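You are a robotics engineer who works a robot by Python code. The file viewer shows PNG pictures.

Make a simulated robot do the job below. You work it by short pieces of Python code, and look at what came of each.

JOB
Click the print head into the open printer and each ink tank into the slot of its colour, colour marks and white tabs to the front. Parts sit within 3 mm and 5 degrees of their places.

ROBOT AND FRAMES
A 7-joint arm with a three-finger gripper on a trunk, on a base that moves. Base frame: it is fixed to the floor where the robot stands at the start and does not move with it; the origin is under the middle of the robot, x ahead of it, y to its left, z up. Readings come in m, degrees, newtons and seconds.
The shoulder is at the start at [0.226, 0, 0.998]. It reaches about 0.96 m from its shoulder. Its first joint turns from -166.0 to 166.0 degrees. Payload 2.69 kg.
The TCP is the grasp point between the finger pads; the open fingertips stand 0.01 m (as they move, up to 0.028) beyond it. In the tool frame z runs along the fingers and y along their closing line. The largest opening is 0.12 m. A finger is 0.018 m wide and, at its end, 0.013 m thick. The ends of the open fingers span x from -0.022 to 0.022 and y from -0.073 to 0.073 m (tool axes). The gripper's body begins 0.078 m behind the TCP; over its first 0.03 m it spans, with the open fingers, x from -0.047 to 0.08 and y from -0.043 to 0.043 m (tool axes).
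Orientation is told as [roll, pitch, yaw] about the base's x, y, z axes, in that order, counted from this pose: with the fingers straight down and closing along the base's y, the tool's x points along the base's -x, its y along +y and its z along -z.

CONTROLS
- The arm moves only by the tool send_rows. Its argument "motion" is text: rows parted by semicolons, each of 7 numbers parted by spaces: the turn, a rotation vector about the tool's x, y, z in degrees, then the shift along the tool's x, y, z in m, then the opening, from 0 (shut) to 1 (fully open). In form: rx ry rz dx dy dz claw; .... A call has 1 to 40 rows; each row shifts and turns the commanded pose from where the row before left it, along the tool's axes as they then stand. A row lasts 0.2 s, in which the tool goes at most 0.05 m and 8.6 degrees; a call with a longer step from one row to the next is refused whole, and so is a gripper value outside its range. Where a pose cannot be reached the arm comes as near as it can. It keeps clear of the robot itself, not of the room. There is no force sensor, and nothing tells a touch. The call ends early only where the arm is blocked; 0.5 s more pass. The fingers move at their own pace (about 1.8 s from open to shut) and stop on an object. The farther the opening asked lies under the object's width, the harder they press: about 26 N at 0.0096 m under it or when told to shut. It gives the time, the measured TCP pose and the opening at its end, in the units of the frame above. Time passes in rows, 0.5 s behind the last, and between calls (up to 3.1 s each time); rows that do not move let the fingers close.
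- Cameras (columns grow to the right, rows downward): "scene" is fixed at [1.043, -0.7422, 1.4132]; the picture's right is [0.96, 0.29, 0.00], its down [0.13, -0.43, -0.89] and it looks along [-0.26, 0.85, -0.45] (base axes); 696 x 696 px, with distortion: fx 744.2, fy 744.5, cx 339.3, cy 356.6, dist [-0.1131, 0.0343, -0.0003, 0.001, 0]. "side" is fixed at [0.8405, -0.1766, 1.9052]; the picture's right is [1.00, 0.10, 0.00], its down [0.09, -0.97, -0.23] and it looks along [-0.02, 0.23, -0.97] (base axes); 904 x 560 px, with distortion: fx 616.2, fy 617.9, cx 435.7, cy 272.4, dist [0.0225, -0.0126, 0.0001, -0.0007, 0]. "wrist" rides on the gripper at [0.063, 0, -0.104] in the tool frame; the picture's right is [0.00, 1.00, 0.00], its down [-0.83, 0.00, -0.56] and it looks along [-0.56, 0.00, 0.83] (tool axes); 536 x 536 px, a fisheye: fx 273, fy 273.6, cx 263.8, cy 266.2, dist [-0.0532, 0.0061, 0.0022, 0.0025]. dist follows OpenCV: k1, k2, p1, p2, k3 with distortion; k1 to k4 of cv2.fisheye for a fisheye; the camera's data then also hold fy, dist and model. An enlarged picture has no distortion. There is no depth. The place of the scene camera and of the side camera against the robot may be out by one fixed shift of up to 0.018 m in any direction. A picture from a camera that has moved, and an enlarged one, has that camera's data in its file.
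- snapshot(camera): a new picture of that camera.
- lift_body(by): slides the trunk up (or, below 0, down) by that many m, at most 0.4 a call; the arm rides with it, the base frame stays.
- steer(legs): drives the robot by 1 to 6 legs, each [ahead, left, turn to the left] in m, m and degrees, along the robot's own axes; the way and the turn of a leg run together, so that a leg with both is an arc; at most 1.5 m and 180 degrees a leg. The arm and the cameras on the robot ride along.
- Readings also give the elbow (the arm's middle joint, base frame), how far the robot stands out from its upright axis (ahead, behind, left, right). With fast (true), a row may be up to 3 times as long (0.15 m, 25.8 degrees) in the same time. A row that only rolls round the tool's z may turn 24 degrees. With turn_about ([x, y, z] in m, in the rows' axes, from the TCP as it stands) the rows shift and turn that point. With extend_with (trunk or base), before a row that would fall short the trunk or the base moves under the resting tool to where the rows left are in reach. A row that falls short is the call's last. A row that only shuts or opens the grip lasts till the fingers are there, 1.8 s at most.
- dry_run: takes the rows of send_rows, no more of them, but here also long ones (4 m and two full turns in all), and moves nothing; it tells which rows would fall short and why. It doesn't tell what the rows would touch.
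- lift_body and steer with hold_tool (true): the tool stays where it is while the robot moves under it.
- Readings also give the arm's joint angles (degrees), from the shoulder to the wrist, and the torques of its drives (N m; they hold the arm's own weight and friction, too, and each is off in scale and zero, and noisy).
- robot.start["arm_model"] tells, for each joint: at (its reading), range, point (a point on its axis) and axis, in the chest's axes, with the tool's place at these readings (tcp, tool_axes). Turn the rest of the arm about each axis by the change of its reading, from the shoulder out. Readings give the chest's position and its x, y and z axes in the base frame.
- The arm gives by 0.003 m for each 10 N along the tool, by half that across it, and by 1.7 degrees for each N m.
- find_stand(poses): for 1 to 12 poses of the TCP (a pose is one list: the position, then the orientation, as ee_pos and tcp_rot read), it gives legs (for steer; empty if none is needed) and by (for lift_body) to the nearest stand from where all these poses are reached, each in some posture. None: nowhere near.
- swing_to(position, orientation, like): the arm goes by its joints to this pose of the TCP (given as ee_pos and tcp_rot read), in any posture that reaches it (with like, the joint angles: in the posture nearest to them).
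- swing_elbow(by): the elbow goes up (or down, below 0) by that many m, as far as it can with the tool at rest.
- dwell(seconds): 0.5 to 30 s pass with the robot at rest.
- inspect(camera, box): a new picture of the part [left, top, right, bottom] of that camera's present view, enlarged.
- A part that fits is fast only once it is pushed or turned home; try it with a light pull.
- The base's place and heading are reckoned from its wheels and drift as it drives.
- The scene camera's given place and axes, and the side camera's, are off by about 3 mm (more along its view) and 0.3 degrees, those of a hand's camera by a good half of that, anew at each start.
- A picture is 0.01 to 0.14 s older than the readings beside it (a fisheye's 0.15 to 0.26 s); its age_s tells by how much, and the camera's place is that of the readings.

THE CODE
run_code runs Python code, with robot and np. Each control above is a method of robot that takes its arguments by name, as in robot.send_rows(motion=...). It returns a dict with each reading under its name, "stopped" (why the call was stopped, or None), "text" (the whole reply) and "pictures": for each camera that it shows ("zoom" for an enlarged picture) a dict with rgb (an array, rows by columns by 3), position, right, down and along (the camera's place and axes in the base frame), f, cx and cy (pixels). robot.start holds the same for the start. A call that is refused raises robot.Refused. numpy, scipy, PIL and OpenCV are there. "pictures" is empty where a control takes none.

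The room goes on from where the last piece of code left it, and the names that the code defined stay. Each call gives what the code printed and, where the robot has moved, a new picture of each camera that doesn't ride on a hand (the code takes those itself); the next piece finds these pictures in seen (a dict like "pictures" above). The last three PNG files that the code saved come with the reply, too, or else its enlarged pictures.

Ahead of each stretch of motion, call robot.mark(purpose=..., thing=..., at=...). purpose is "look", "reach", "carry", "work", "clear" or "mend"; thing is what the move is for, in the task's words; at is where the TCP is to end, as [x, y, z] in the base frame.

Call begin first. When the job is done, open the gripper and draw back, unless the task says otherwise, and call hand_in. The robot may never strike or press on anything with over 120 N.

Request:
begin()

```text
The code runs in /workdir/runs/start0.
t: 0.0
ee_pos: [0.4638, 0.1171, 1.159]
tcp_rot: [0.1, 0.1, 0.0]
gripper_width: 0.1201
joint angles: [47.5, 122.8, -40.9, 108.9, -37.5, 115.2, -90.8]
joint torques: [-0.14, 9.13, 5.39, -5.64, 0.02, -0.07, 0.14]
elbow: [0.4386, -0.1964, 1.2167]
trunk travel left (down, up): [-0.575, 0.038]
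robot x, y, heading: [0.0026, -0.0012, 0.3]
stands out: [0.521, 0.306, 0.306, 0.306]
chest position: [0.126, -0.0003, 0.9975]
chest axes: [[1.0, 0.0, 0.0], [0.0, 1.0, 0.0], [0.0, 0.0, 1.0]]
at 0 s; pictures: scene, side
```

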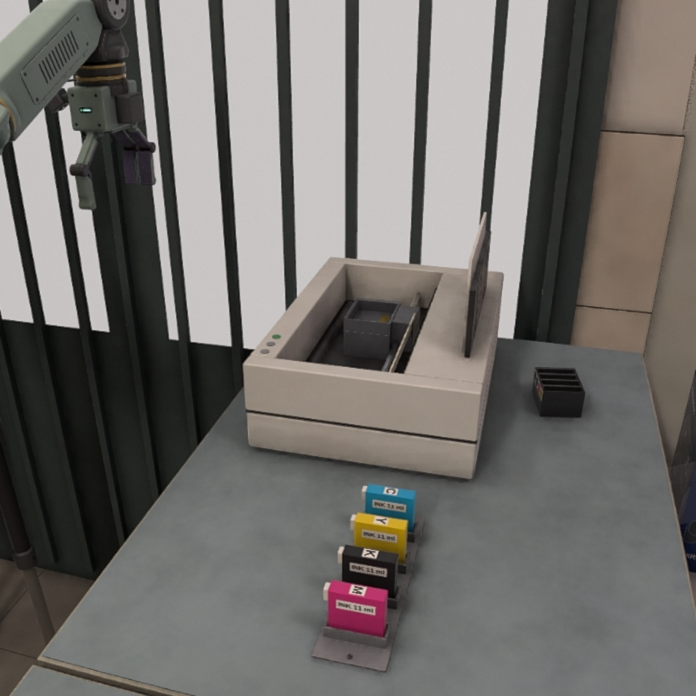

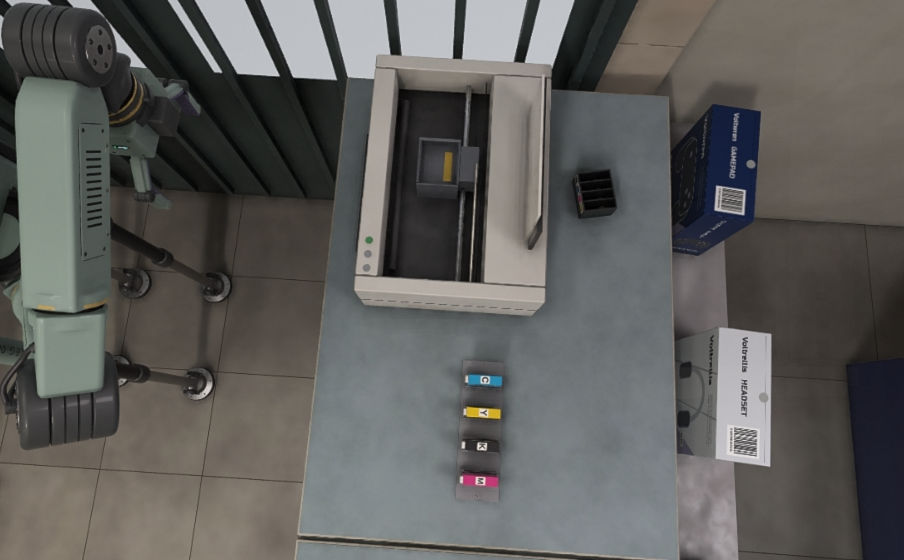

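```python
import numpy as np
print({k:(v if k!='pictures' else list(v)) for k,v in robot.start.items()})
for n,p in robot.start['pictures'].items():
    print(n,{k:v for k,v in p.items() if k!='rgb'})
from PIL import Image
Z={}
def zoom(name,cam,box):
    r=robot.inspect(camera=cam,box=box)
    p=r['pictures']['zoom']; Z[name]=p
    Image.fromarray(p['rgb']).save(name+'.png')
    print(name,p['rgb'].shape,{k:v for k,v in p.items() if k!='rgb'})
    return p
zoom('side_head','side',[550,150,640,240])
zoom('side_car','side',[400,120,495,215])
zoom('side_tanks','side',[405,350,565,510])
```

```text
{'stopped': None, 'text': 't: 0.0\nee_pos: [0.4638, 0.1171, 1.159]\ntcp_rot: [0.1, 0.1, 0.0]\ngripper_width: 0.1201\njoint angles: [47.5, 122.8, -40.9, 108.9, -37.5, 115.2, -90.8]\njoint torques: [-0.14, 9.13, 5.39, -5.64, 0.02, -0.07, 0.14]\nelbow: [0.4386, -0.1964, 1.2167]\ntrunk travel left (down, up): [-0.575, 0.038]\nrobot x, y, heading: [0.0026, -0.0012, 0.3]\nstands out: [0.521, 0.306, 0.306, 0.306]\nchest position: [0.126, -0.0003, 0.9975]\nchest axes: [[1.0, 0.0, 0.0], [0.0, 1.0, 0.0], [0.0, 0.0, 1.0]]', 't': 0.0, 'ee_pos': [0.4638, 0.1171, 1.159], 'tcp_rot': [0.1, 0.1, 0.0], 'gripper_width': 0.1201, 'joint angles': [47.5, 122.8, -40.9, 108.9, -37.5, 115.2, -90.8], 'joint torques': [-0.14, 9.13, 5.39, -5.64, 0.02, -0.07, 0.14], 'elbow': [0.4386, -0.1964, 1.2167], 'trunk travel left (down, up)': [-0.575, 0.038], 'robot x, y, heading': [0.0026, -0.0012, 0.3], 'stands out': [0.521, 0.306, 0.306, 0.306], 'chest position': [0.126, -0.0003, 0.9975], 'chest axes': [[1.0, 0.0, 0.0], [0.0, 1.0, 0.0], [0.0, 0.0, 1.0]], 'pictures': ['scene', 'wrist', 'side'], 'arm_model': {'at': [47.49, 122.83, -40.94, 108.86, -37.49, 115.16, -90.76], 'range': [[-164.0, 164.0], [-66.0, 124.0], [-147.0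, 147.0], [2.0, 147.0], [-164.0, 164.0], [-115.0, 115.0], [-172.0, 172.0]], 'point': [[0.1, 0.0, 0.1], [0.1, 0.0, 0.0], [0.1613, -0.0669, 0.0585], [0.3117, -0.1967, 0.2175], [0.3343, -0.1047, 0.2919], [0.3372, 0.1169, 0.396], [0.3372, 0.1169, 0.326]], 'axis': [[0.0, 0.0, -1.0], [-0.7372, -0.6757, 0.0], [0.5678, -0.6195, 0.5421], [-0.7969, -0.2485, 0.5506], [0.0117, 0.9049, 0.4254], [-0.9999, 0.013, -0.0001], [0.0001, 0.0002, -1.0]], 'slides': [False, False, False, False, False, False, False], 'tcp': [0.3372, 0.1169, 0.1606], 'tool_axes': [[-1.0, -0.0004, -0.0001], [-0.0004, 1.0, 0.0002], [0.0001, 0.0002, -1.0]]}}
scene {'position': array([ 1.043 , -0.7422,  1.4132]), 'right': array([0.9566, 0.2914, 0.    ]), 'down': array([ 0.1315, -0.4315, -0.8925]), 'along': array([-0.2601,  0.8538, -0.451 ]), 'f': 744.2, 'cx': 339.3, 'cy': 356.6, 'fy': 744.5, 'dist': array([-0.1131,  0.0343, -0.0003,  0.001 ,  0.    ]), 'model': 'radial', 'age_s': 0.076}
wrist {'position': array([0.4003, 0.1181, 1.2635]), 'right': array([-6.3e-03,  1.0e+00,  4.0e-04]), 'down': array([0.8315, 0.005 , 0.5555]), 'along': array([ 0.5555,  0.0038, -0.8315]), 'f': 273.0, 'cx': 263.8, 'cy': 266.2, 'fy': 273.6, 'dist': array([-0.0532,  0.0061,  0.0022,  0.0025]), 'model': 'fisheye', 'age_s': 0.186}
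side {'position': array([ 0.8405, -0.1766,  1.9052]), 'right': array([0.9953, 0.0972, 0.    ]), 'down': array([ 0.0946, -0.969 , -0.228 ]), 'along': array([-0.0222,  0.2269, -0.9737]), 'f': 616.2, 'cx': 435.7, 'cy': 272.4, 'fy': 617.9, 'dist': array([ 0.0225, -0.0126,  0.0001, -0.0007,  0.    ]), 'model': 'radial', 'age_s': 0.097}
side_head (564, 904, 3) {'position': array([ 0.8405, -0.1766,  1.9052]), 'right': array([0.9953, 0.0972, 0.    ]), 'down': array([ 0.0946, -0.969 , -0.228 ]), 'along': array([-0.0222,  0.2269, -0.9737]), 'f': 3878.1, 'cx': -549.2, 'cy': 767.1, 'age_s': 0.097}
side_car (564, 904, 3) {'position': array([ 0.8405, -0.1766,  1.9052]), 'right': array([0.9953, 0.0972, 0.    ]), 'down': array([ 0.0946, -0.969 , -0.228 ]), 'along': array([-0.0222,  0.2269, -0.9737]), 'f': 3677.9, 'cx': 381.3, 'cy': 905.7, 'age_s': 0.097}
side_tanks (564, 904, 3) {'position': array([ 0.8405, -0.1766,  1.9052]), 'right': array([0.9953, 0.0972, 0.    ]), 'down': array([ 0.0946, -0.969 , -0.228 ]), 'along': array([-0.0222,  0.2269, -0.9737]), 'f': 2188.4, 'cx': 277.0, 'cy': -274.7, 'age_s': 0.097}
at 0 s; pictures: side_head.png, side_car.png, side_tanks.png
```

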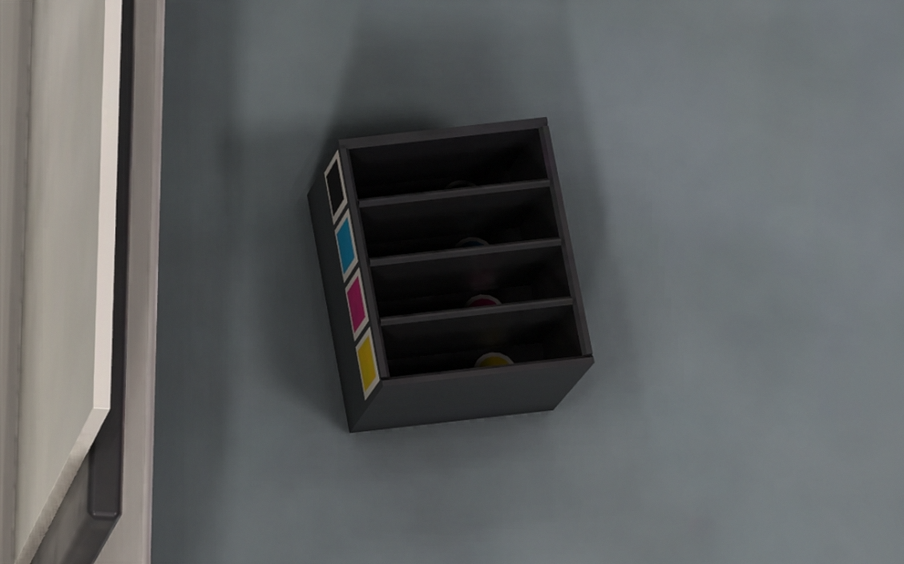

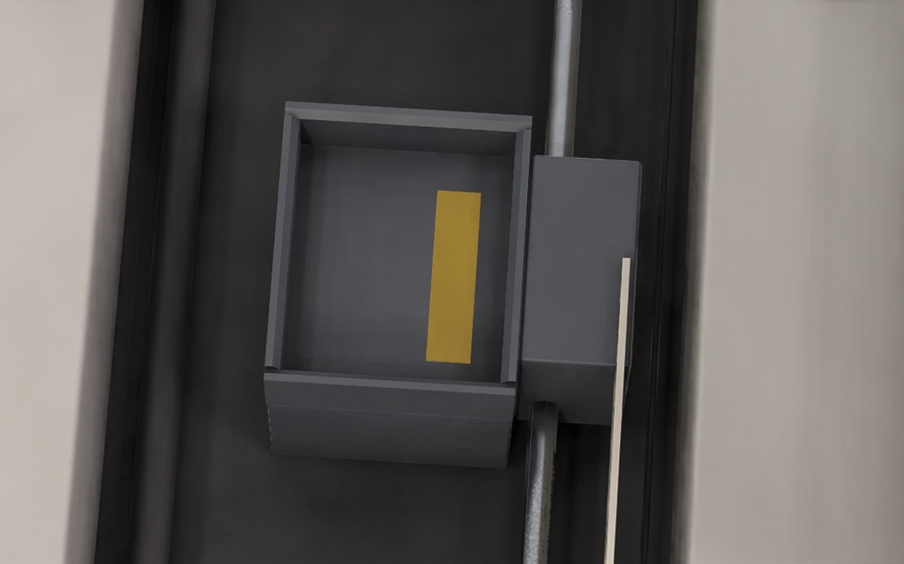

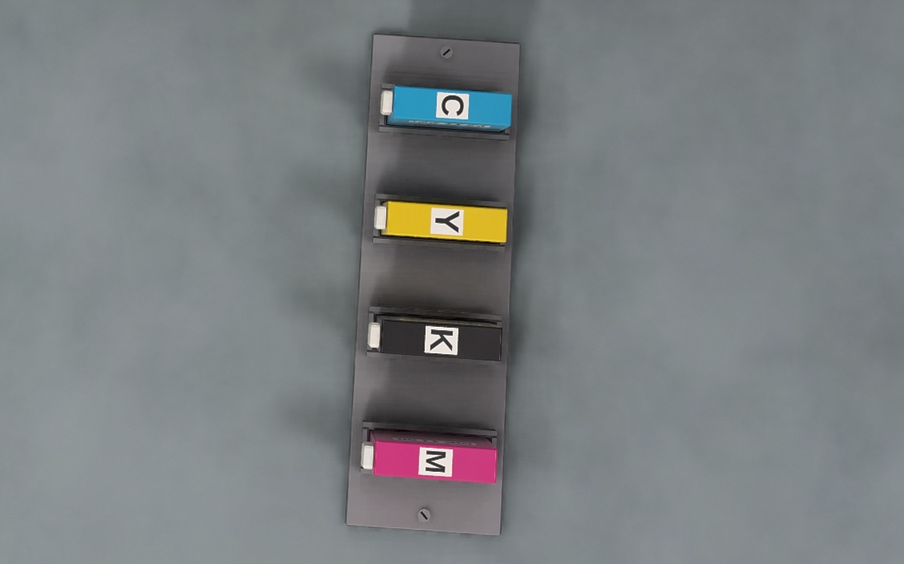

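```python
zoom('sc_head','scene',[500,335,616,451])
zoom('sc_car','scene',[320,275,436,391])
zoom('sc_tanks','scene',[270,470,480,680])
```

```text
sc_head (696, 696, 3) {'position': array([ 1.043 , -0.7422,  1.4132]), 'right': array([0.9566, 0.2914, 0.    ]), 'down': array([ 0.1315, -0.4315, -0.8925]), 'along': array([-0.2601,  0.8538, -0.451 ]), 'f': 4323.3, 'cx': -938.0, 'cy': 132.6, 'age_s': 0.076}
sc_car (696, 696, 3) {'position': array([ 1.043 , -0.7422,  1.4132]), 'right': array([0.9566, 0.2914, 0.    ]), 'down': array([ 0.1315, -0.4315, -0.8925]), 'along': array([-0.2601,  0.8538, -0.451 ]), 'f': 4455.3, 'cx': 115.5, 'cy': 489.7, 'age_s': 0.076}
sc_tanks (696, 696, 3) {'position': array([ 1.043 , -0.7422,  1.4132]), 'right': array([0.9566, 0.2914, 0.    ]), 'down': array([ 0.1315, -0.4315, -0.8925]), 'along': array([-0.2601,  0.8538, -0.451 ]), 'f': 2378.1, 'cx': 231.3, 'cy': -363.3, 'age_s': 0.076}
at 0 s; pictures: sc_head.png, sc_car.png, sc_tanks.png
```

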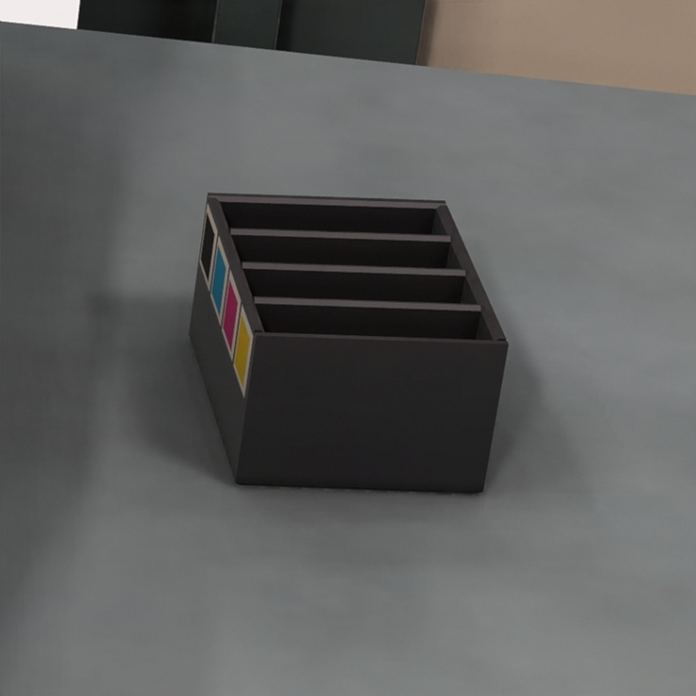

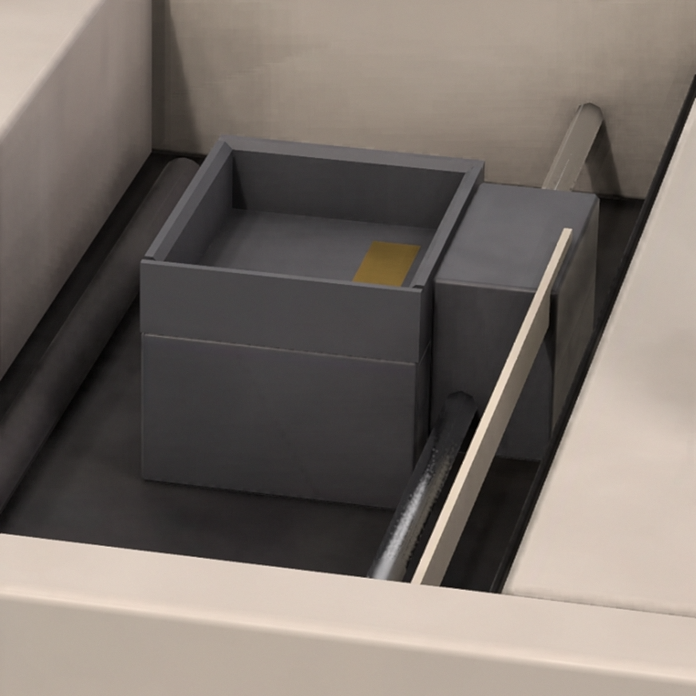

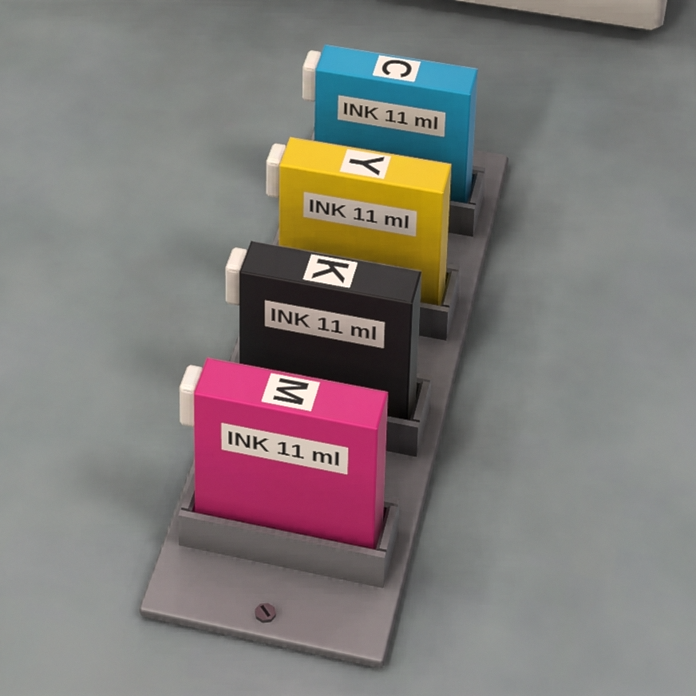

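```python
import cv2
def ray(p,uv):
    u,v=uv
    if p.get('model')=='fisheye':
        K=np.array([[p['f'],0,p['cx']],[0,p['fy'],p['cy']],[0,0,1.]])
        x,y=cv2.fisheye.undistortPoints(np.array([[[u,v]]],float),K,np.array(p['dist'],float))[0,0]
    elif 'dist' in p:
        K=np.array([[p['f'],0,p['cx']],[0,p['fy'],p['cy']],[0,0,1.]])
        x,y=cv2.undistortPoints(np.array([[[u,v]]],float),K,np.array(p['dist'],float))[0,0]
    else:
        x=(u-p['cx'])/p['f']; y=(v-p['cy'])/p.get('fy',p['f'])
    d=p['right']*x+p['down']*y+p['along']
    return np.array(p['position'],float),d/np.linalg.norm(d)
def proj(p,P):
    P=np.atleast_2d(P)-p['position']
    c=np.stack([P@p['right'],P@p['down'],P@p['along']],1)
    if p.get('model')=='fisheye':
        r=np.hypot(c[:,0],c[:,1]); th=np.arctan2(r,c[:,2]); k=p['dist']
        td=th*(1+k[0]*th**2+k[1]*th**4+k[2]*th**6+k[3]*th**8)
        return np.stack([p['f']*td*c[:,0]/r+p['cx'],p['fy']*td*c[:,1]/r+p['cy']],1)
    if 'dist' in p:
        K=np.array([[p['f'],0,p['cx']],[0,p['fy'],p['cy']],[0,0,1.]])
        return cv2.projectPoints(c,np.zeros(3),np.zeros(3),K,np.array(p['dist'],float))[0][:,0]
    return np.stack([p['f']*c[:,0]/c[:,2]+p['cx'],p.get('fy',p['f'])*c[:,1]/c[:,2]+p['cy']],1)
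def tri(*obs):
    A=np.zeros((3,3));b=np.zeros(3);R=[]
    for p,uv in obs:
        o,d=ray(p,uv);M=np.eye(3)-np.outer(d,d);A+=M;b+=M@o;R.append((o,M))
    X=np.linalg.solve(A,b)
    return X,[round(float(np.linalg.norm(M@(X-o)))*1000,1) for o,M in R]
def onz(p,uv,z):
    o,d=ray(p,uv);return o+d*(z-o[2])/d[2]
np.set_printoptions(precision=4,suppress=True,linewidth=160)
def T(name,a,ua,b,ub):
    X,e=tri((Z[a],ua),(Z[b],ub));print(name,X,e);return X
H=[T('head far-left','side_head',(338,140),'sc_head',(208,193)),
T('head far-right','side_head',(546,118),'sc_head',(444,201)),
T('head near-right','side_head',(594,358),'sc_head',(507,342)),
T('head near-left','side_head',(382,380),'sc_head',(254,335))]
T('head bot near-left','side_head',(350,432),'sc_head',(236,483))
T('head bot near-right','side_head',(553,409),'sc_head',(483,491))
T('head bot far-left','side_head',(307,196),'sc_head',(190,340))
C=[T('car far-left','side_car',(286,101),'sc_car',(221,137)),
T('car far-right','side_car',(532,116),'sc_car',(484,161)),
T('car near-right','side_car',(516,390),'sc_car',(420,291)),
T('car near-left','side_car',(264,376),'sc_car',(141,262))]
T('gold far-left','side_car',(438,191),'sc_car',(372,241))
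T('gold far-right','side_car',(481,193),'sc_car',(420,245))
T('car bot near-left','side_car',(271,451),'sc_car',(143,479))
for n,a,b in [('M fl',(374,441),(205,358)),('M fr',(497,449),(388,391)),('M nr',(495,483),(383,426)),('M nl',(372,475),(195,393)),
 ('K fl',(382,320),(249,241)),('K fr',(502,328),(421,270)),('K nr',(500,360),(416,300)),('K nl',(380,353),(240,271)),
 ('Y fl',(387,201),(290,138)),('Y fr',(507,208),(451,163)),('Y nr',(505,242),(447,190)),('Y nl',(386,235),(280,165)),
 ('C fl',(394,86),(324,45)),('C fr',(512,94),(478,68)),('C nr',(510,125),(474,93)),('C nl',(393,119),(316,69)),
 ('plate nl',(346,524),(141,609)),('plate nr',(499,534),(383,661))]:
    T(n,'side_tanks',a,'sc_tanks',b)
for Q in (H,C):
    for i in range(4):
        d=Q[(i+1)%4]-Q[i];print(np.linalg.norm(d),np.degrees(np.arctan2(d[1],d[0])))
    print(np.mean(Q,0))
```

```text
head far-left [1.0396 0.2516 0.9158] [1.7, 1.7]
head far-right [1.0957 0.2633 0.9163] [1.7, 1.7]
head near-right [1.1111 0.196  0.9153] [1.6, 1.6]
head near-left [1.0547 0.1846 0.9141] [1.9, 1.9]
head bot near-left [1.0553 0.183  0.8746] [1.7, 1.7]
head bot near-right [1.1113 0.195  0.8753] [1.5, 1.5]
head bot far-left [1.0401 0.252  0.8737] [1.8, 1.8]
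car far-left [0.7698 0.2548 0.99  ] [2.8, 2.8]
car far-right [0.8363 0.2566 0.9909] [2.6, 2.6]
car near-right [0.8389 0.1787 0.9897] [2.7, 2.7]
car near-left [0.7722 0.1762 0.9894] [2.6, 2.6]
gold far-left [0.8126 0.2404 0.9732] [2.7, 2.7]
gold far-right [0.8244 0.2409 0.9734] [2.6, 2.6]
car bot near-left [0.7726 0.1763 0.9324] [2.4, 2.4]
M fl [ 0.8887 -0.257   0.927 ] [1.2, 1.2]
M fr [ 0.9412 -0.2549  0.9277] [1.0, 1.0]
M nr [ 0.9422 -0.2685  0.9278] [0.2, 0.2]
M nl [ 0.8895 -0.2706  0.9268] [0.7, 0.7]
K fl [ 0.8873 -0.2071  0.9278] [1.7, 1.7]
K fr [ 0.9394 -0.2052  0.9283] [1.2, 1.2]
K nr [ 0.9402 -0.2183  0.9284] [0.5, 0.5]
K nl [ 0.8881 -0.2207  0.9278] [1.2, 1.2]
Y fl [ 0.8856 -0.1568  0.9277] [1.2, 1.2]
Y fr [ 0.9377 -0.1547  0.9284] [1.4, 1.4]
Y nr [ 0.9386 -0.1689  0.9292] [0.5, 0.5]
Y nl [ 0.8863 -0.1712  0.9283] [1.2, 1.2]
C fl [ 0.8839 -0.1072  0.9286] [1.6, 1.6]
C fr [ 0.9361 -0.1055  0.9294] [1.4, 1.4]
C nr [ 0.9369 -0.1189  0.929 ] [0.8, 0.8]
C nl [ 0.8849 -0.1215  0.9292] [1.5, 1.5]
plate nl [ 0.8824 -0.2981  0.8698] [1.0, 1.0]
plate nr [ 0.9511 -0.2955  0.87  ] [0.7, 0.7]
0.05728652692253952 11.839774135201061
0.0690757728265235 -77.10488558412816
0.0575289820106978 -168.5815298574479
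0.06866473464732176 102.7104133001292
[1.0753 0.2239 0.9154]
0.06655182282093175 1.509909692504988
0.07793016934555098 -88.09724001129095
0.06669520093098093 -177.86380923037134
0.07865112383607514 91.79308827693718
[0.8043 0.2166 0.99  ]
at 0 s; pictures: none, as the robot has not moved
```

```python
zoom('sc_prn','scene',[220,190,530,500])
zoom('side_prn','side',[330,40,620,330])
zoom('sc_grip','scene',[20,40,200,220])
```

```text
sc_prn (696, 696, 3) {'position': array([ 1.043 , -0.7422,  1.4132]), 'right': array([0.9566, 0.2914, 0.    ]), 'down': array([ 0.1315, -0.4315, -0.8925]), 'along': array([-0.2601,  0.8538, -0.451 ]), 'f': 1652.0, 'cx': 267.4, 'cy': 374.0, 'age_s': 0.076}
side_prn (564, 904, 3) {'position': array([ 0.8405, -0.1766,  1.9052]), 'right': array([0.9953, 0.0972, 0.    ]), 'down': array([ 0.0946, -0.969 , -0.228 ]), 'along': array([-0.0222,  0.2269, -0.9737]), 'f': 1204.9, 'cx': 375.3, 'cy': 451.9, 'age_s': 0.097}
sc_grip (696, 696, 3) {'position': array([ 1.043 , -0.7422,  1.4132]), 'right': array([0.9566, 0.2914, 0.    ]), 'down': array([ 0.1315, -0.4315, -0.8925]), 'along': array([-0.2601,  0.8538, -0.451 ]), 'f': 2691.7, 'cx': 1204.0, 'cy': 1192.8, 'age_s': 0.076}
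at 0 s; pictures: sc_prn.png, side_prn.png, sc_grip.png
```

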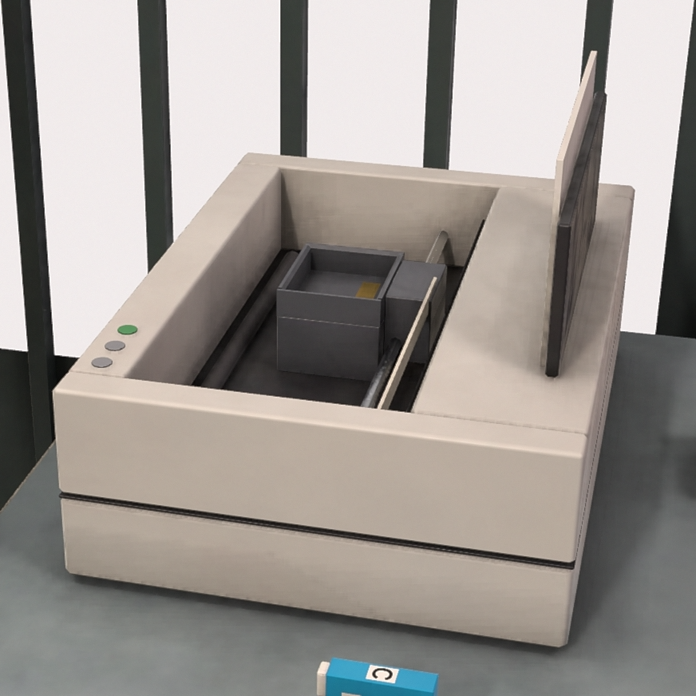

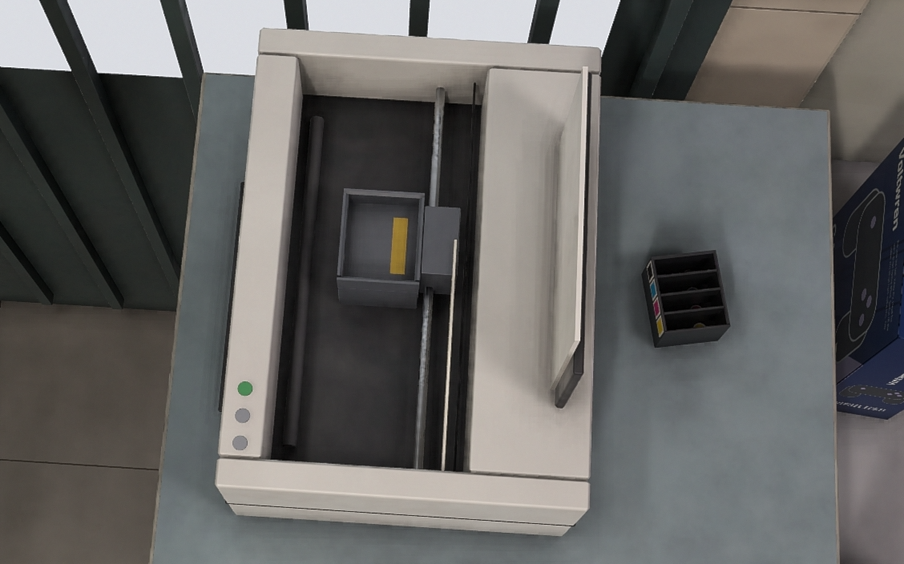

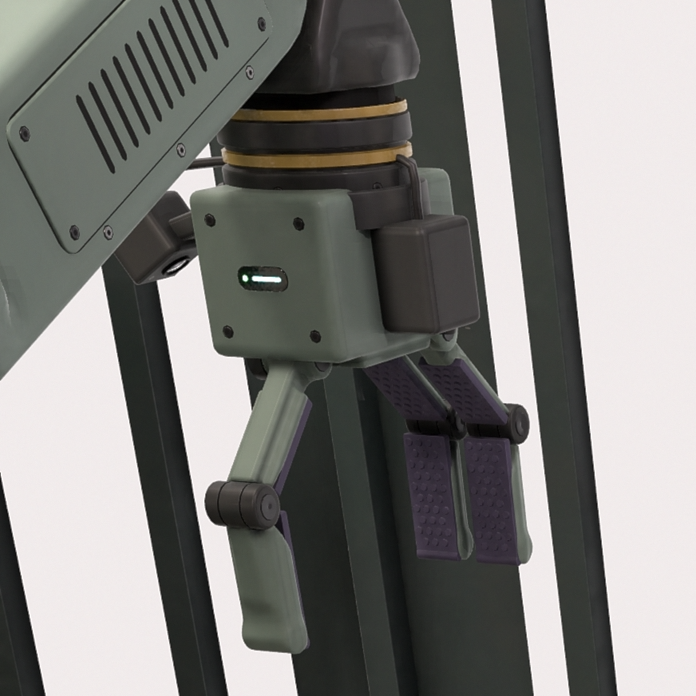

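```python
r=robot.snapshot(camera='wrist'); W0=r['pictures']['wrist']
Image.fromarray(W0['rgb']).resize((1072,1072),Image.LANCZOS).save('w0.png')
zoom('side_grip','side',[60,50,240,230])
```

```text
side_grip (564, 904, 3) {'position': array([ 0.8405, -0.1766,  1.9052]), 'right': array([0.9953, 0.0972, 0.    ]), 'down': array([ 0.0946, -0.969 , -0.228 ]), 'along': array([-0.0222,  0.2269, -0.9737]), 'f': 1945.3, 'cx': 1347.6, 'cy': 696.7, 'age_s': 0.097}
at 0 s; pictures: w0.png, side_grip.png
```

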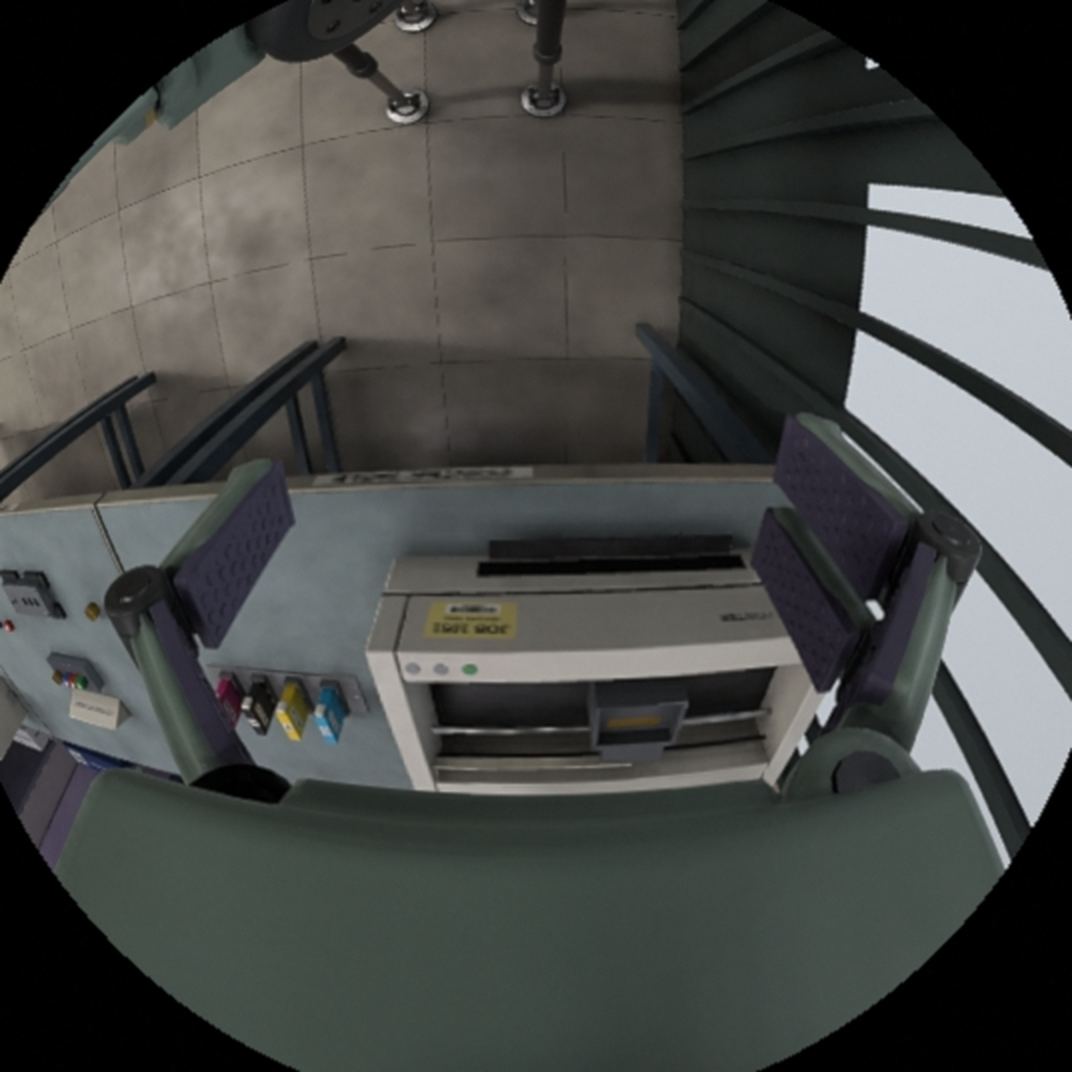

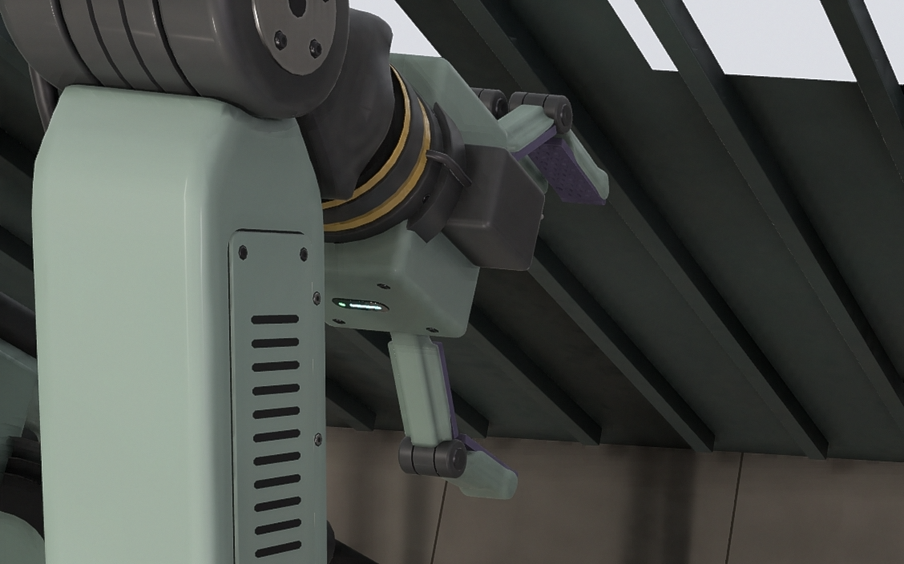

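```python
for n,a,b in [('paper top far',(585,68),(594,52)),('paper top near',(578,342),(559,161)),
 ('support top near',(580,374),(565,225)),('support bot near',(561,405),(552,374)),
 ('prn far-left',(260,31),(246,154)),('prn far-right',(599,48),(633,187)),('prn near-right',(589,511),(584,456)),('prn near-left',(216,485),(54,392)),
 ('open far-left',(298,57),(281,168)),('open far-right',(488,68),(499,187)),('open near-right',(469,471),(412,412)),('open near-left',(262,458),(127,377)),
 ('green',(245,388),(127,329)),('g1',(242,415),(115,345)),('g2',(240,442),(102,362)),('ribbon end',(456,240),(436,278))]:
    T(n,'side_prn',a,'sc_prn',b)
S=robot.start['pictures']['side'];SC=robot.start['pictures']['scene']
for uv in [(347,79),(668,97),(297,537),(678,556),(322,300)]:
    print(uv,onz(S,uv,0.868))
for uv in [(225,287),(201,384),(137,283)]:
    print('floor',uv,onz(S,uv,0.0))
for uv in [(345,338),(640,326),(430,350),(150,375),(682,300),(682,100)]:
    print('floor w',uv,onz(W0,np.array(uv)/2,0.0))
for uv in [(320,478),(520,466),(770,464)]:
    print('table w',uv,onz(W0,np.array(uv)/2,0.868))
for n,a,b,w in [('green',(245,388),(127,329),(470,669)),('g1',(242,415),(115,345),(441,669)),('g2',(240,442),(102,362),(413,668))]:
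    X,_=tri((Z['side_prn'],a),(Z['sc_prn'],b));print(proj(W0,X)*2+0.5,w)
```

```text
paper top far [0.9435 0.3025 1.123 ] [1.9, 1.9]
paper top near [0.9508 0.0959 1.1208] [2.2, 2.2]
support top near [0.9581 0.083  1.0903] [2.1, 2.1]
support bot near [0.9579 0.0849 1.0012] [2.1, 2.1]
prn far-left [0.6857 0.3848 1.0011] [2.7, 2.7]
prn far-right [0.9704 0.3966 1.0017] [1.9, 1.9]
prn near-right [0.9855 0.0043 0.9974] [1.5, 1.5]
prn near-left [ 0.6976 -0.0033  0.994 ] [2.5, 2.5]
open far-left [0.7198 0.3638 1.0009] [3.1, 3.1]
open far-right [0.8793 0.369  1.0015] [2.2, 2.2]
open near-right [0.8915 0.0266 0.9967] [1.8, 1.8]
open near-left [0.731  0.021  0.9965] [2.2, 2.2]
green [0.7108 0.0747 0.9991] [2.8, 2.8]
g1 [0.7115 0.053  0.9987] [2.4, 2.4]
g2 [0.7123 0.0315 0.9982] [2.6, 2.6]
ribbon end [0.8655 0.2177 0.9921] [2.2, 2.2]
(347, 79) [0.6169 0.4158 0.868 ]
(668, 97) [1.2113 0.4365 0.868 ]
(297, 537) [ 0.6423 -0.3778  0.868 ]
(678, 556) [ 1.2353 -0.3471  0.868 ]
(322, 300) [ 0.6282 -0.0019  0.868 ]
floor (225, 287) [0.1415 0.1561 0.    ]
floor (201, 384) [ 0.1221 -0.147   0.    ]
floor (137, 283) [-0.1347  0.1421  0.    ]
floor w (345, 338) [ 0.6792 -0.3242  0.    ]
floor w (640, 326) [0.6582 0.3855 0.    ]
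floor w (430, 350) [ 0.7237 -0.1122  0.    ]
floor w (150, 375) [ 0.7052 -0.9706  0.    ]
floor w (682, 300) [0.5846 0.4838 0.    ]
floor w (682, 100) [0.0742 0.4641 0.    ]
table w (320, 478) [ 0.6091 -0.0602  0.868 ]
table w (520, 466) [0.6    0.1133 0.868 ]
table w (770, 464) [0.5917 0.3308 0.868 ]
[[467.007  682.6045]] (470, 669)
[[438.4465 681.8854]] (441, 669)
[[410.7969 680.8109]] (413, 668)
at 0 s; pictures: none, as the robot has not moved
```

```python
zoom('side_rob','side',[0,0,330,460])
zoom('sc_rob','scene',[0,0,230,230])
zoom('sc_base','scene',[0,330,366,696])
print(robot.find_stand(poses=[[1.066,0.224,0.92,0,0,12],[1.066,0.224,1.1,0,0,12],[0.795,0.217,1.02,0,0,2],[0.905,-0.263,0.94,0,0,2],[0.905,-0.263,1.08,0,0,2]])['text'])
```

```text
side_rob (564, 904, 3) {'position': array([ 0.8405, -0.1766,  1.9052]), 'right': array([0.9953, 0.0972, 0.    ]), 'down': array([ 0.0946, -0.969 , -0.228 ]), 'along': array([-0.0222,  0.2269, -0.9737]), 'f': 760.7, 'cx': 575.7, 'cy': 333.8, 'age_s': 0.097}
sc_rob (696, 696, 3) {'position': array([ 1.043 , -0.7422,  1.4132]), 'right': array([0.9566, 0.2914, 0.    ]), 'down': array([ 0.1315, -0.4315, -0.8925]), 'along': array([-0.2601,  0.8538, -0.451 ]), 'f': 2099.5, 'cx': 1005.9, 'cy': 1054.9, 'age_s': 0.076}
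sc_base (696, 696, 3) {'position': array([ 1.043 , -0.7422,  1.4132]), 'right': array([0.9566, 0.2914, 0.    ]), 'down': array([ 0.1315, -0.4315, -0.8925]), 'along': array([-0.2601,  0.8538, -0.451 ]), 'f': 1351.9, 'cx': 646.5, 'cy': 49.6, 'age_s': 0.076}
legs: [[0.375, 0.075, 0.0]]
by: 0.0
at 0 s; pictures: scene, side, side_rob.png, sc_rob.png, sc_base.png
```

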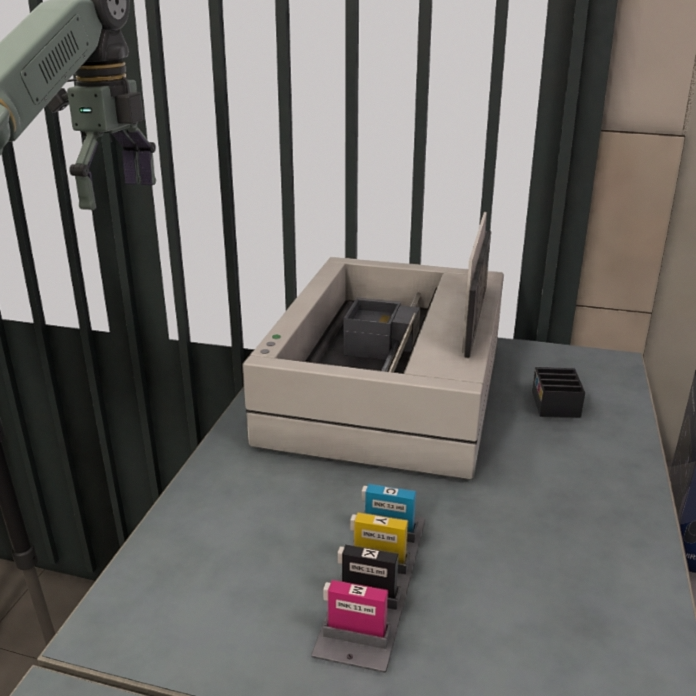

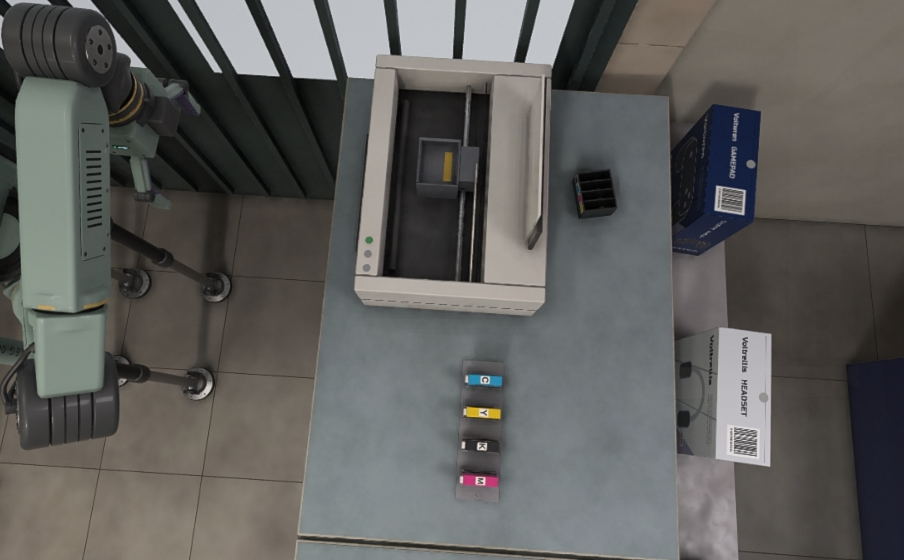

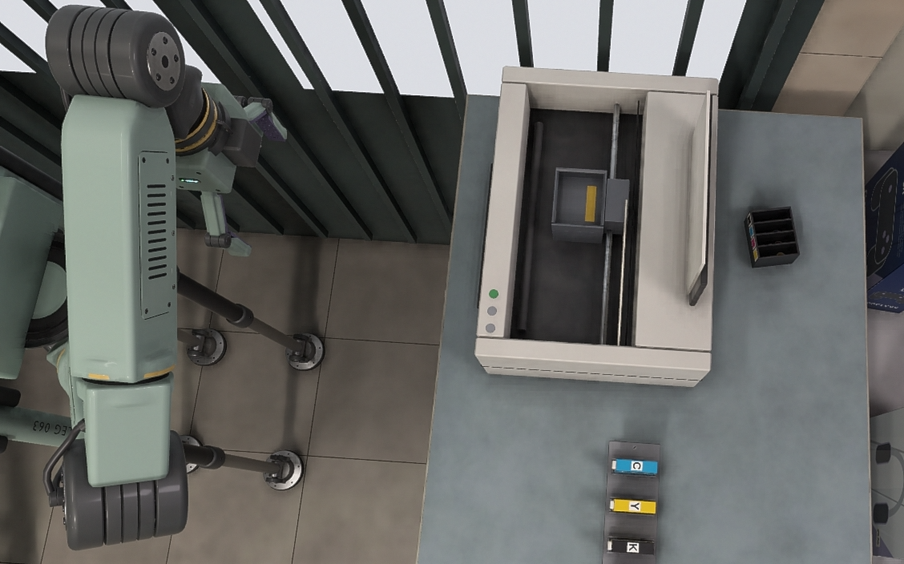

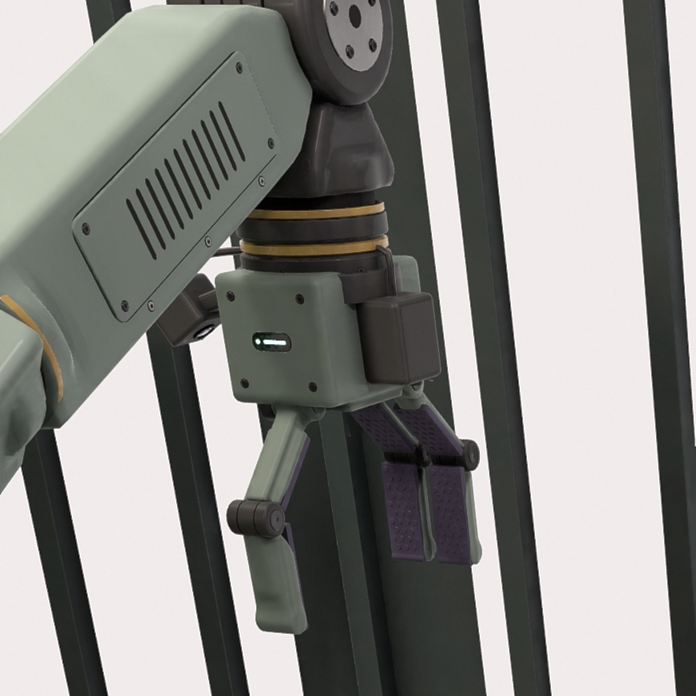

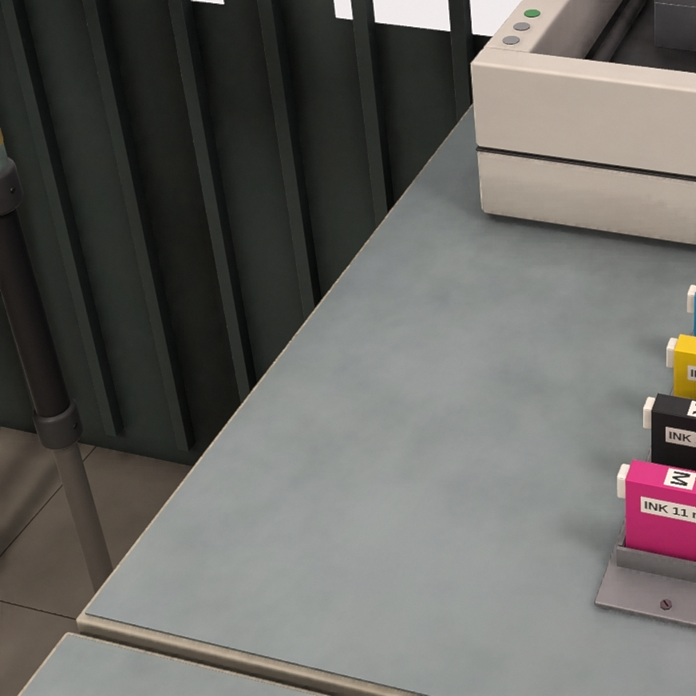

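```python
from scipy.spatial.transform import Rotation as Rot
from scipy.optimize import least_squares
AM=robot.start['arm_model']
q0=np.array(AM['at']);PT=np.array(AM['point']);AX=np.array(AM['axis']);AX/=np.linalg.norm(AX,axis=1)[:,None];RG=np.array(AM['range'])
R0=np.diag([-1.,1,-1])
def Rrpy(rpy): return Rot.from_euler('xyz',rpy,degrees=True).as_matrix()@R0
def rpyR(R): return Rot.from_matrix(R@R0.T).as_euler('xyz',degrees=True)
def fk(q,chest,Rc=np.eye(3)):
    R=np.eye(3);t=np.zeros(3);pts=[];axs=[]
    for i in range(7):
        pts.append(R@PT[i]+t);axs.append(R@AX[i])
        Ri=Rot.from_rotvec(AX[i]*np.radians(q[i]-q0[i])).as_matrix()
        t=R@(PT[i]-Ri@PT[i])+t;R=R@Ri
    p=R@np.array(AM['tcp'])+t;Rt=R@np.array(AM['tool_axes']).T
    return Rc@p+chest,Rc@Rt,np.array(pts)@Rc.T+chest,np.array(axs)@Rc.T
def ik(p,R,chest,qi,Rc=np.eye(3),ez=None,w=1e-4):
    def f(q):
        pp,RR,pts,_=fk(q,chest,Rc)
        e=[*(pp-p),*(0.3*Rot.from_matrix(RR@R.T).as_rotvec()),*(w*np.radians(q-qi))]
        if ez is not None:e.append(0.01*(pts[3][2]-ez))
        return e
    s=least_squares(f,np.clip(qi,RG[:,0]+.01,RG[:,1]-.01),bounds=(RG[:,0],RG[:,1]))
    return s.x,np.linalg.norm(s.fun[:6])
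def segd(a,b,c,d):
    s=np.linspace(0,1,60)[:,None];A=a+s*(b-a);B=c+s*(d-c)
    return np.min(np.linalg.norm(A[:,None]-B[None],axis=2))
pa,pb=np.array([0.934,0.305,1.123]),np.array([0.941,0.09,1.121])
for bx,by in [(0.26,0),(0.28,0),(0.28,0.08),(0.28,-0.08),(0.30,0.0),(0.30,0.08)]:
    ch=np.array([0.126+bx,by,1.0355])
    print('base',bx,by)
    for P,yaw in [([1.066,0.224,0.92],12),([1.066,0.224,1.19],12),([0.795,0.217,1.02],2),([0.905,-0.263,0.94],2)]:
        q,e=ik(np.array(P),Rrpy([0,0,yaw]),ch,q0,ez=1.5)
        _,_,pts,_=fk(q,ch)
        print('  ',P,np.round(q),round(e,4),'elbow',pts[3],'clr',round(segd(pts[3],pts[5],pa,pb),3))
print(robot.dry_run(motion='0 0 0 -0.1 0 0.05 1'))
```

```text
base 0.26 0
   [1.066, 0.224, 0.92] [   7.  124. -125.   69.  -44.   76. -147.] 0.0 elbow [ 0.7971 -0.0091  1.2198] clr 0.063
   [1.066, 0.224, 1.19] [  -4.  124.  -94.   28.  -69.  115. -156.] 0.0188 elbow [0.7824 0.0579 1.2345] clr 0.182
   [0.795, 0.217, 1.02] [ 35. 124. -73. 117. -52.  88. -96.] 0.0 elbow [ 0.7446 -0.141   1.2454] clr 0.195
   [0.905, -0.263, 0.94] [  85.  124.  -98.  101.  -57.   78. -172.] 0.0 elbow [ 0.5494 -0.2964  1.2328] clr 0.359
base 0.28 0
   [1.066, 0.224, 0.92] [  11.  124. -120.   75.  -48.   76. -143.] 0.0 elbow [ 0.8146 -0.0273  1.2222] clr 0.065
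   [1.066, 0.224, 1.19] [   1.  124.  -88.   38.  -69.  115. -149.] 0.0163 elbow [0.8045 0.0277 1.2379] clr 0.177
   [0.795, 0.217, 1.02] [ 36. 124. -71. 120. -51.  88. -93.] 0.0 elbow [ 0.7626 -0.1431  1.2465] clr 0.195
   [0.905, -0.263, 0.94] [  88.  124.  -95.  104.  -58.   78. -171.] 0.0 elbow [ 0.5499 -0.2992  1.2339] clr 0.359
base 0.28 0.08
   [1.066, 0.224, 0.92] [  23.  124. -114.   82.  -52.   75. -146.] 0.0 elbow [ 0.8003 -0.0114  1.2249] clr 0.065
   [1.066, 0.224, 1.19] [  15.  124.  -82.   49.  -67.  115. -151.] 0.0138 elbow [0.8005 0.0356 1.2407] clr 0.179
   [0.795, 0.217, 1.02] [  53.  124.  -65.  126.  -49.   87. -102.] 0.0 elbow [ 0.7052 -0.1333  1.2491] clr 0.195
   [0.905, -0.263, 0.94] [  85.   89.  -68.   95.  -89.  112. -172.] 0.0066 elbow [ 0.568  -0.2762  1.0427] clr 0.354
base 0.28 -0.08
   [1.066, 0.224, 0.92] [  -5.  124. -131.   64.  -40.   76. -143.] 0.0 elbow [ 0.8143 -0.0283  1.2174] clr 0.063
   [1.066, 0.224, 1.19] [ -19.  124. -106.   17.  -65.  115. -155.] 0.0224 elbow [0.7825 0.0504 1.2288] clr 0.179
   [0.795, 0.217, 1.02] [ 19. 124. -77. 110. -54.  89. -87.] 0.0 elbow [ 0.795  -0.1445  1.2431] clr 0.195
   [0.905, -0.263, 0.94] [  85.  124.  -91.  112.  -58.   77. -159.] 0.0 elbow [ 0.5664 -0.3747  1.2363] clr 0.359
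base 0.3 0.0
   [1.066, 0.224, 0.92] [  14.  124. -115.   80.  -51.   75. -139.] 0.0 elbow [ 0.8316 -0.0427  1.2242] clr 0.068
   [1.066, 0.224, 1.19] [   6.  124.  -83.   46.  -68.  115. -144.] 0.0144 elbow [0.8242 0.0055 1.24  ] clr 0.174
   [0.795, 0.217, 1.02] [ 36. 124. -68. 122. -51.  88. -90.] 0.0 elbow [ 0.781  -0.1443  1.2475] clr 0.195
   [0.905, -0.263, 0.94] [  92.  124.  -93.  108.  -58.   78. -171.] 0.0 elbow [ 0.5502 -0.3007  1.235 ] clr 0.359
base 0.3 0.08
   [1.066, 0.224, 0.92] [  26.  124. -110.   87.  -54.   75. -143.] 0.0 elbow [ 0.8143 -0.0258  1.2266] clr 0.067
   [1.066, 0.224, 1.19] [  19.  124.  -79.   55.  -66.  115. -147.] 0.0121 elbow [0.816  0.017  1.2423] clr 0.177
   [0.795, 0.217, 1.02] [  54.  124.  -62.  129.  -47.   87. -100.] 0.0 elbow [ 0.72   -0.1368  1.2503] clr 0.195
   [0.905, -0.263, 0.94] [  88.   88.  -67.   98.  -89.  113. -172.] 0.0046 elbow [ 0.5714 -0.2788  1.036 ] clr 0.355
{'stopped': None, 'text': 'every row is in reach', 'every row is in reach': '', 'pictures': {}}
at 0 s; pictures: scene, side
```

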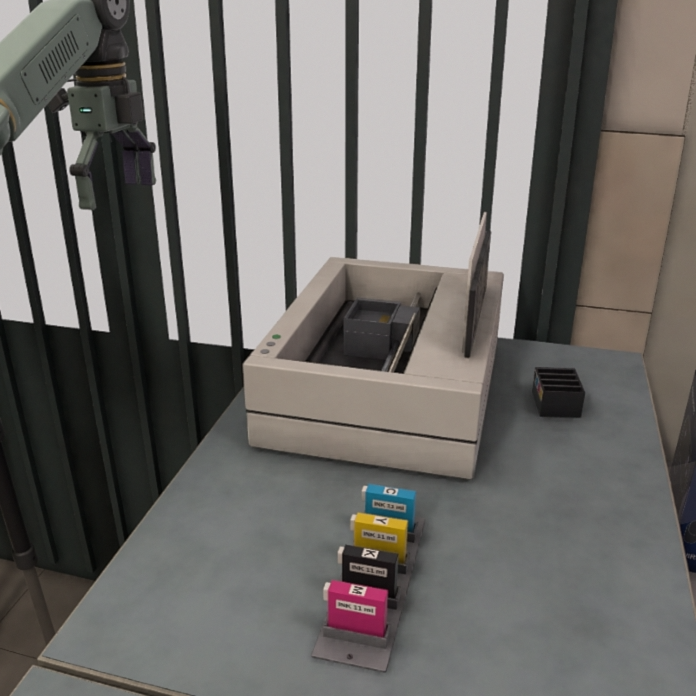

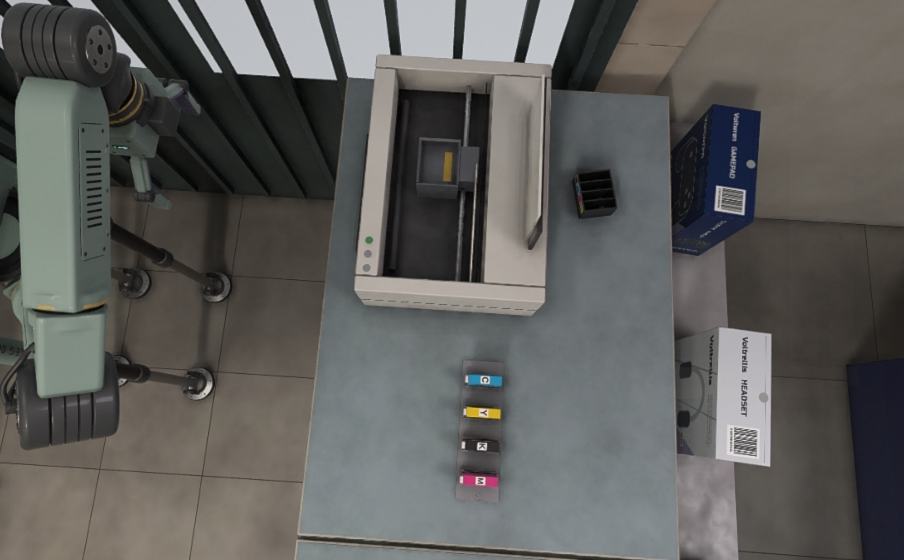

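```python
zoom('sc_fing','scene',[55,110,171,226])
zoom('side_fing','side',[110,90,230,215])
r=robot.inspect(camera='wrist',box=[170,280,420,410]);Z['w_prn']=r['pictures']['zoom'];Image.fromarray(Z['w_prn']['rgb']).save('w_prn.png');print({k:v for k,v in Z['w_prn'].items() if k!='rgb'})
```

```text
sc_fing (696, 696, 3) {'position': array([ 1.043 , -0.7422,  1.4132]), 'right': array([0.9566, 0.2914, 0.    ]), 'down': array([ 0.1315, -0.4315, -0.8925]), 'along': array([-0.2601,  0.8538, -0.451 ]), 'f': 4213.7, 'cx': 1658.6, 'cy': 1439.2, 'age_s': 0.076}
side_fing (564, 904, 3) {'position': array([ 0.8405, -0.1766,  1.9052]), 'right': array([0.9953, 0.0972, 0.    ]), 'down': array([ 0.0946, -0.969 , -0.228 ]), 'along': array([-0.0222,  0.2269, -0.9737]), 'f': 2798.8, 'cx': 1651.9, 'cy': 822.6, 'age_s': 0.097}
{'position': array([0.4003, 0.1181, 1.2635]), 'right': array([-0.0063,  1.    ,  0.0004]), 'down': array([0.8315, 0.005 , 0.5555]), 'along': array([ 0.5555,  0.0038, -0.8315]), 'f': 458.7, 'cx': 187.0, 'cy': 96.0, 'age_s': 0.186}
at 0 s; pictures: sc_fing.png, side_fing.png, w_prn.png
```

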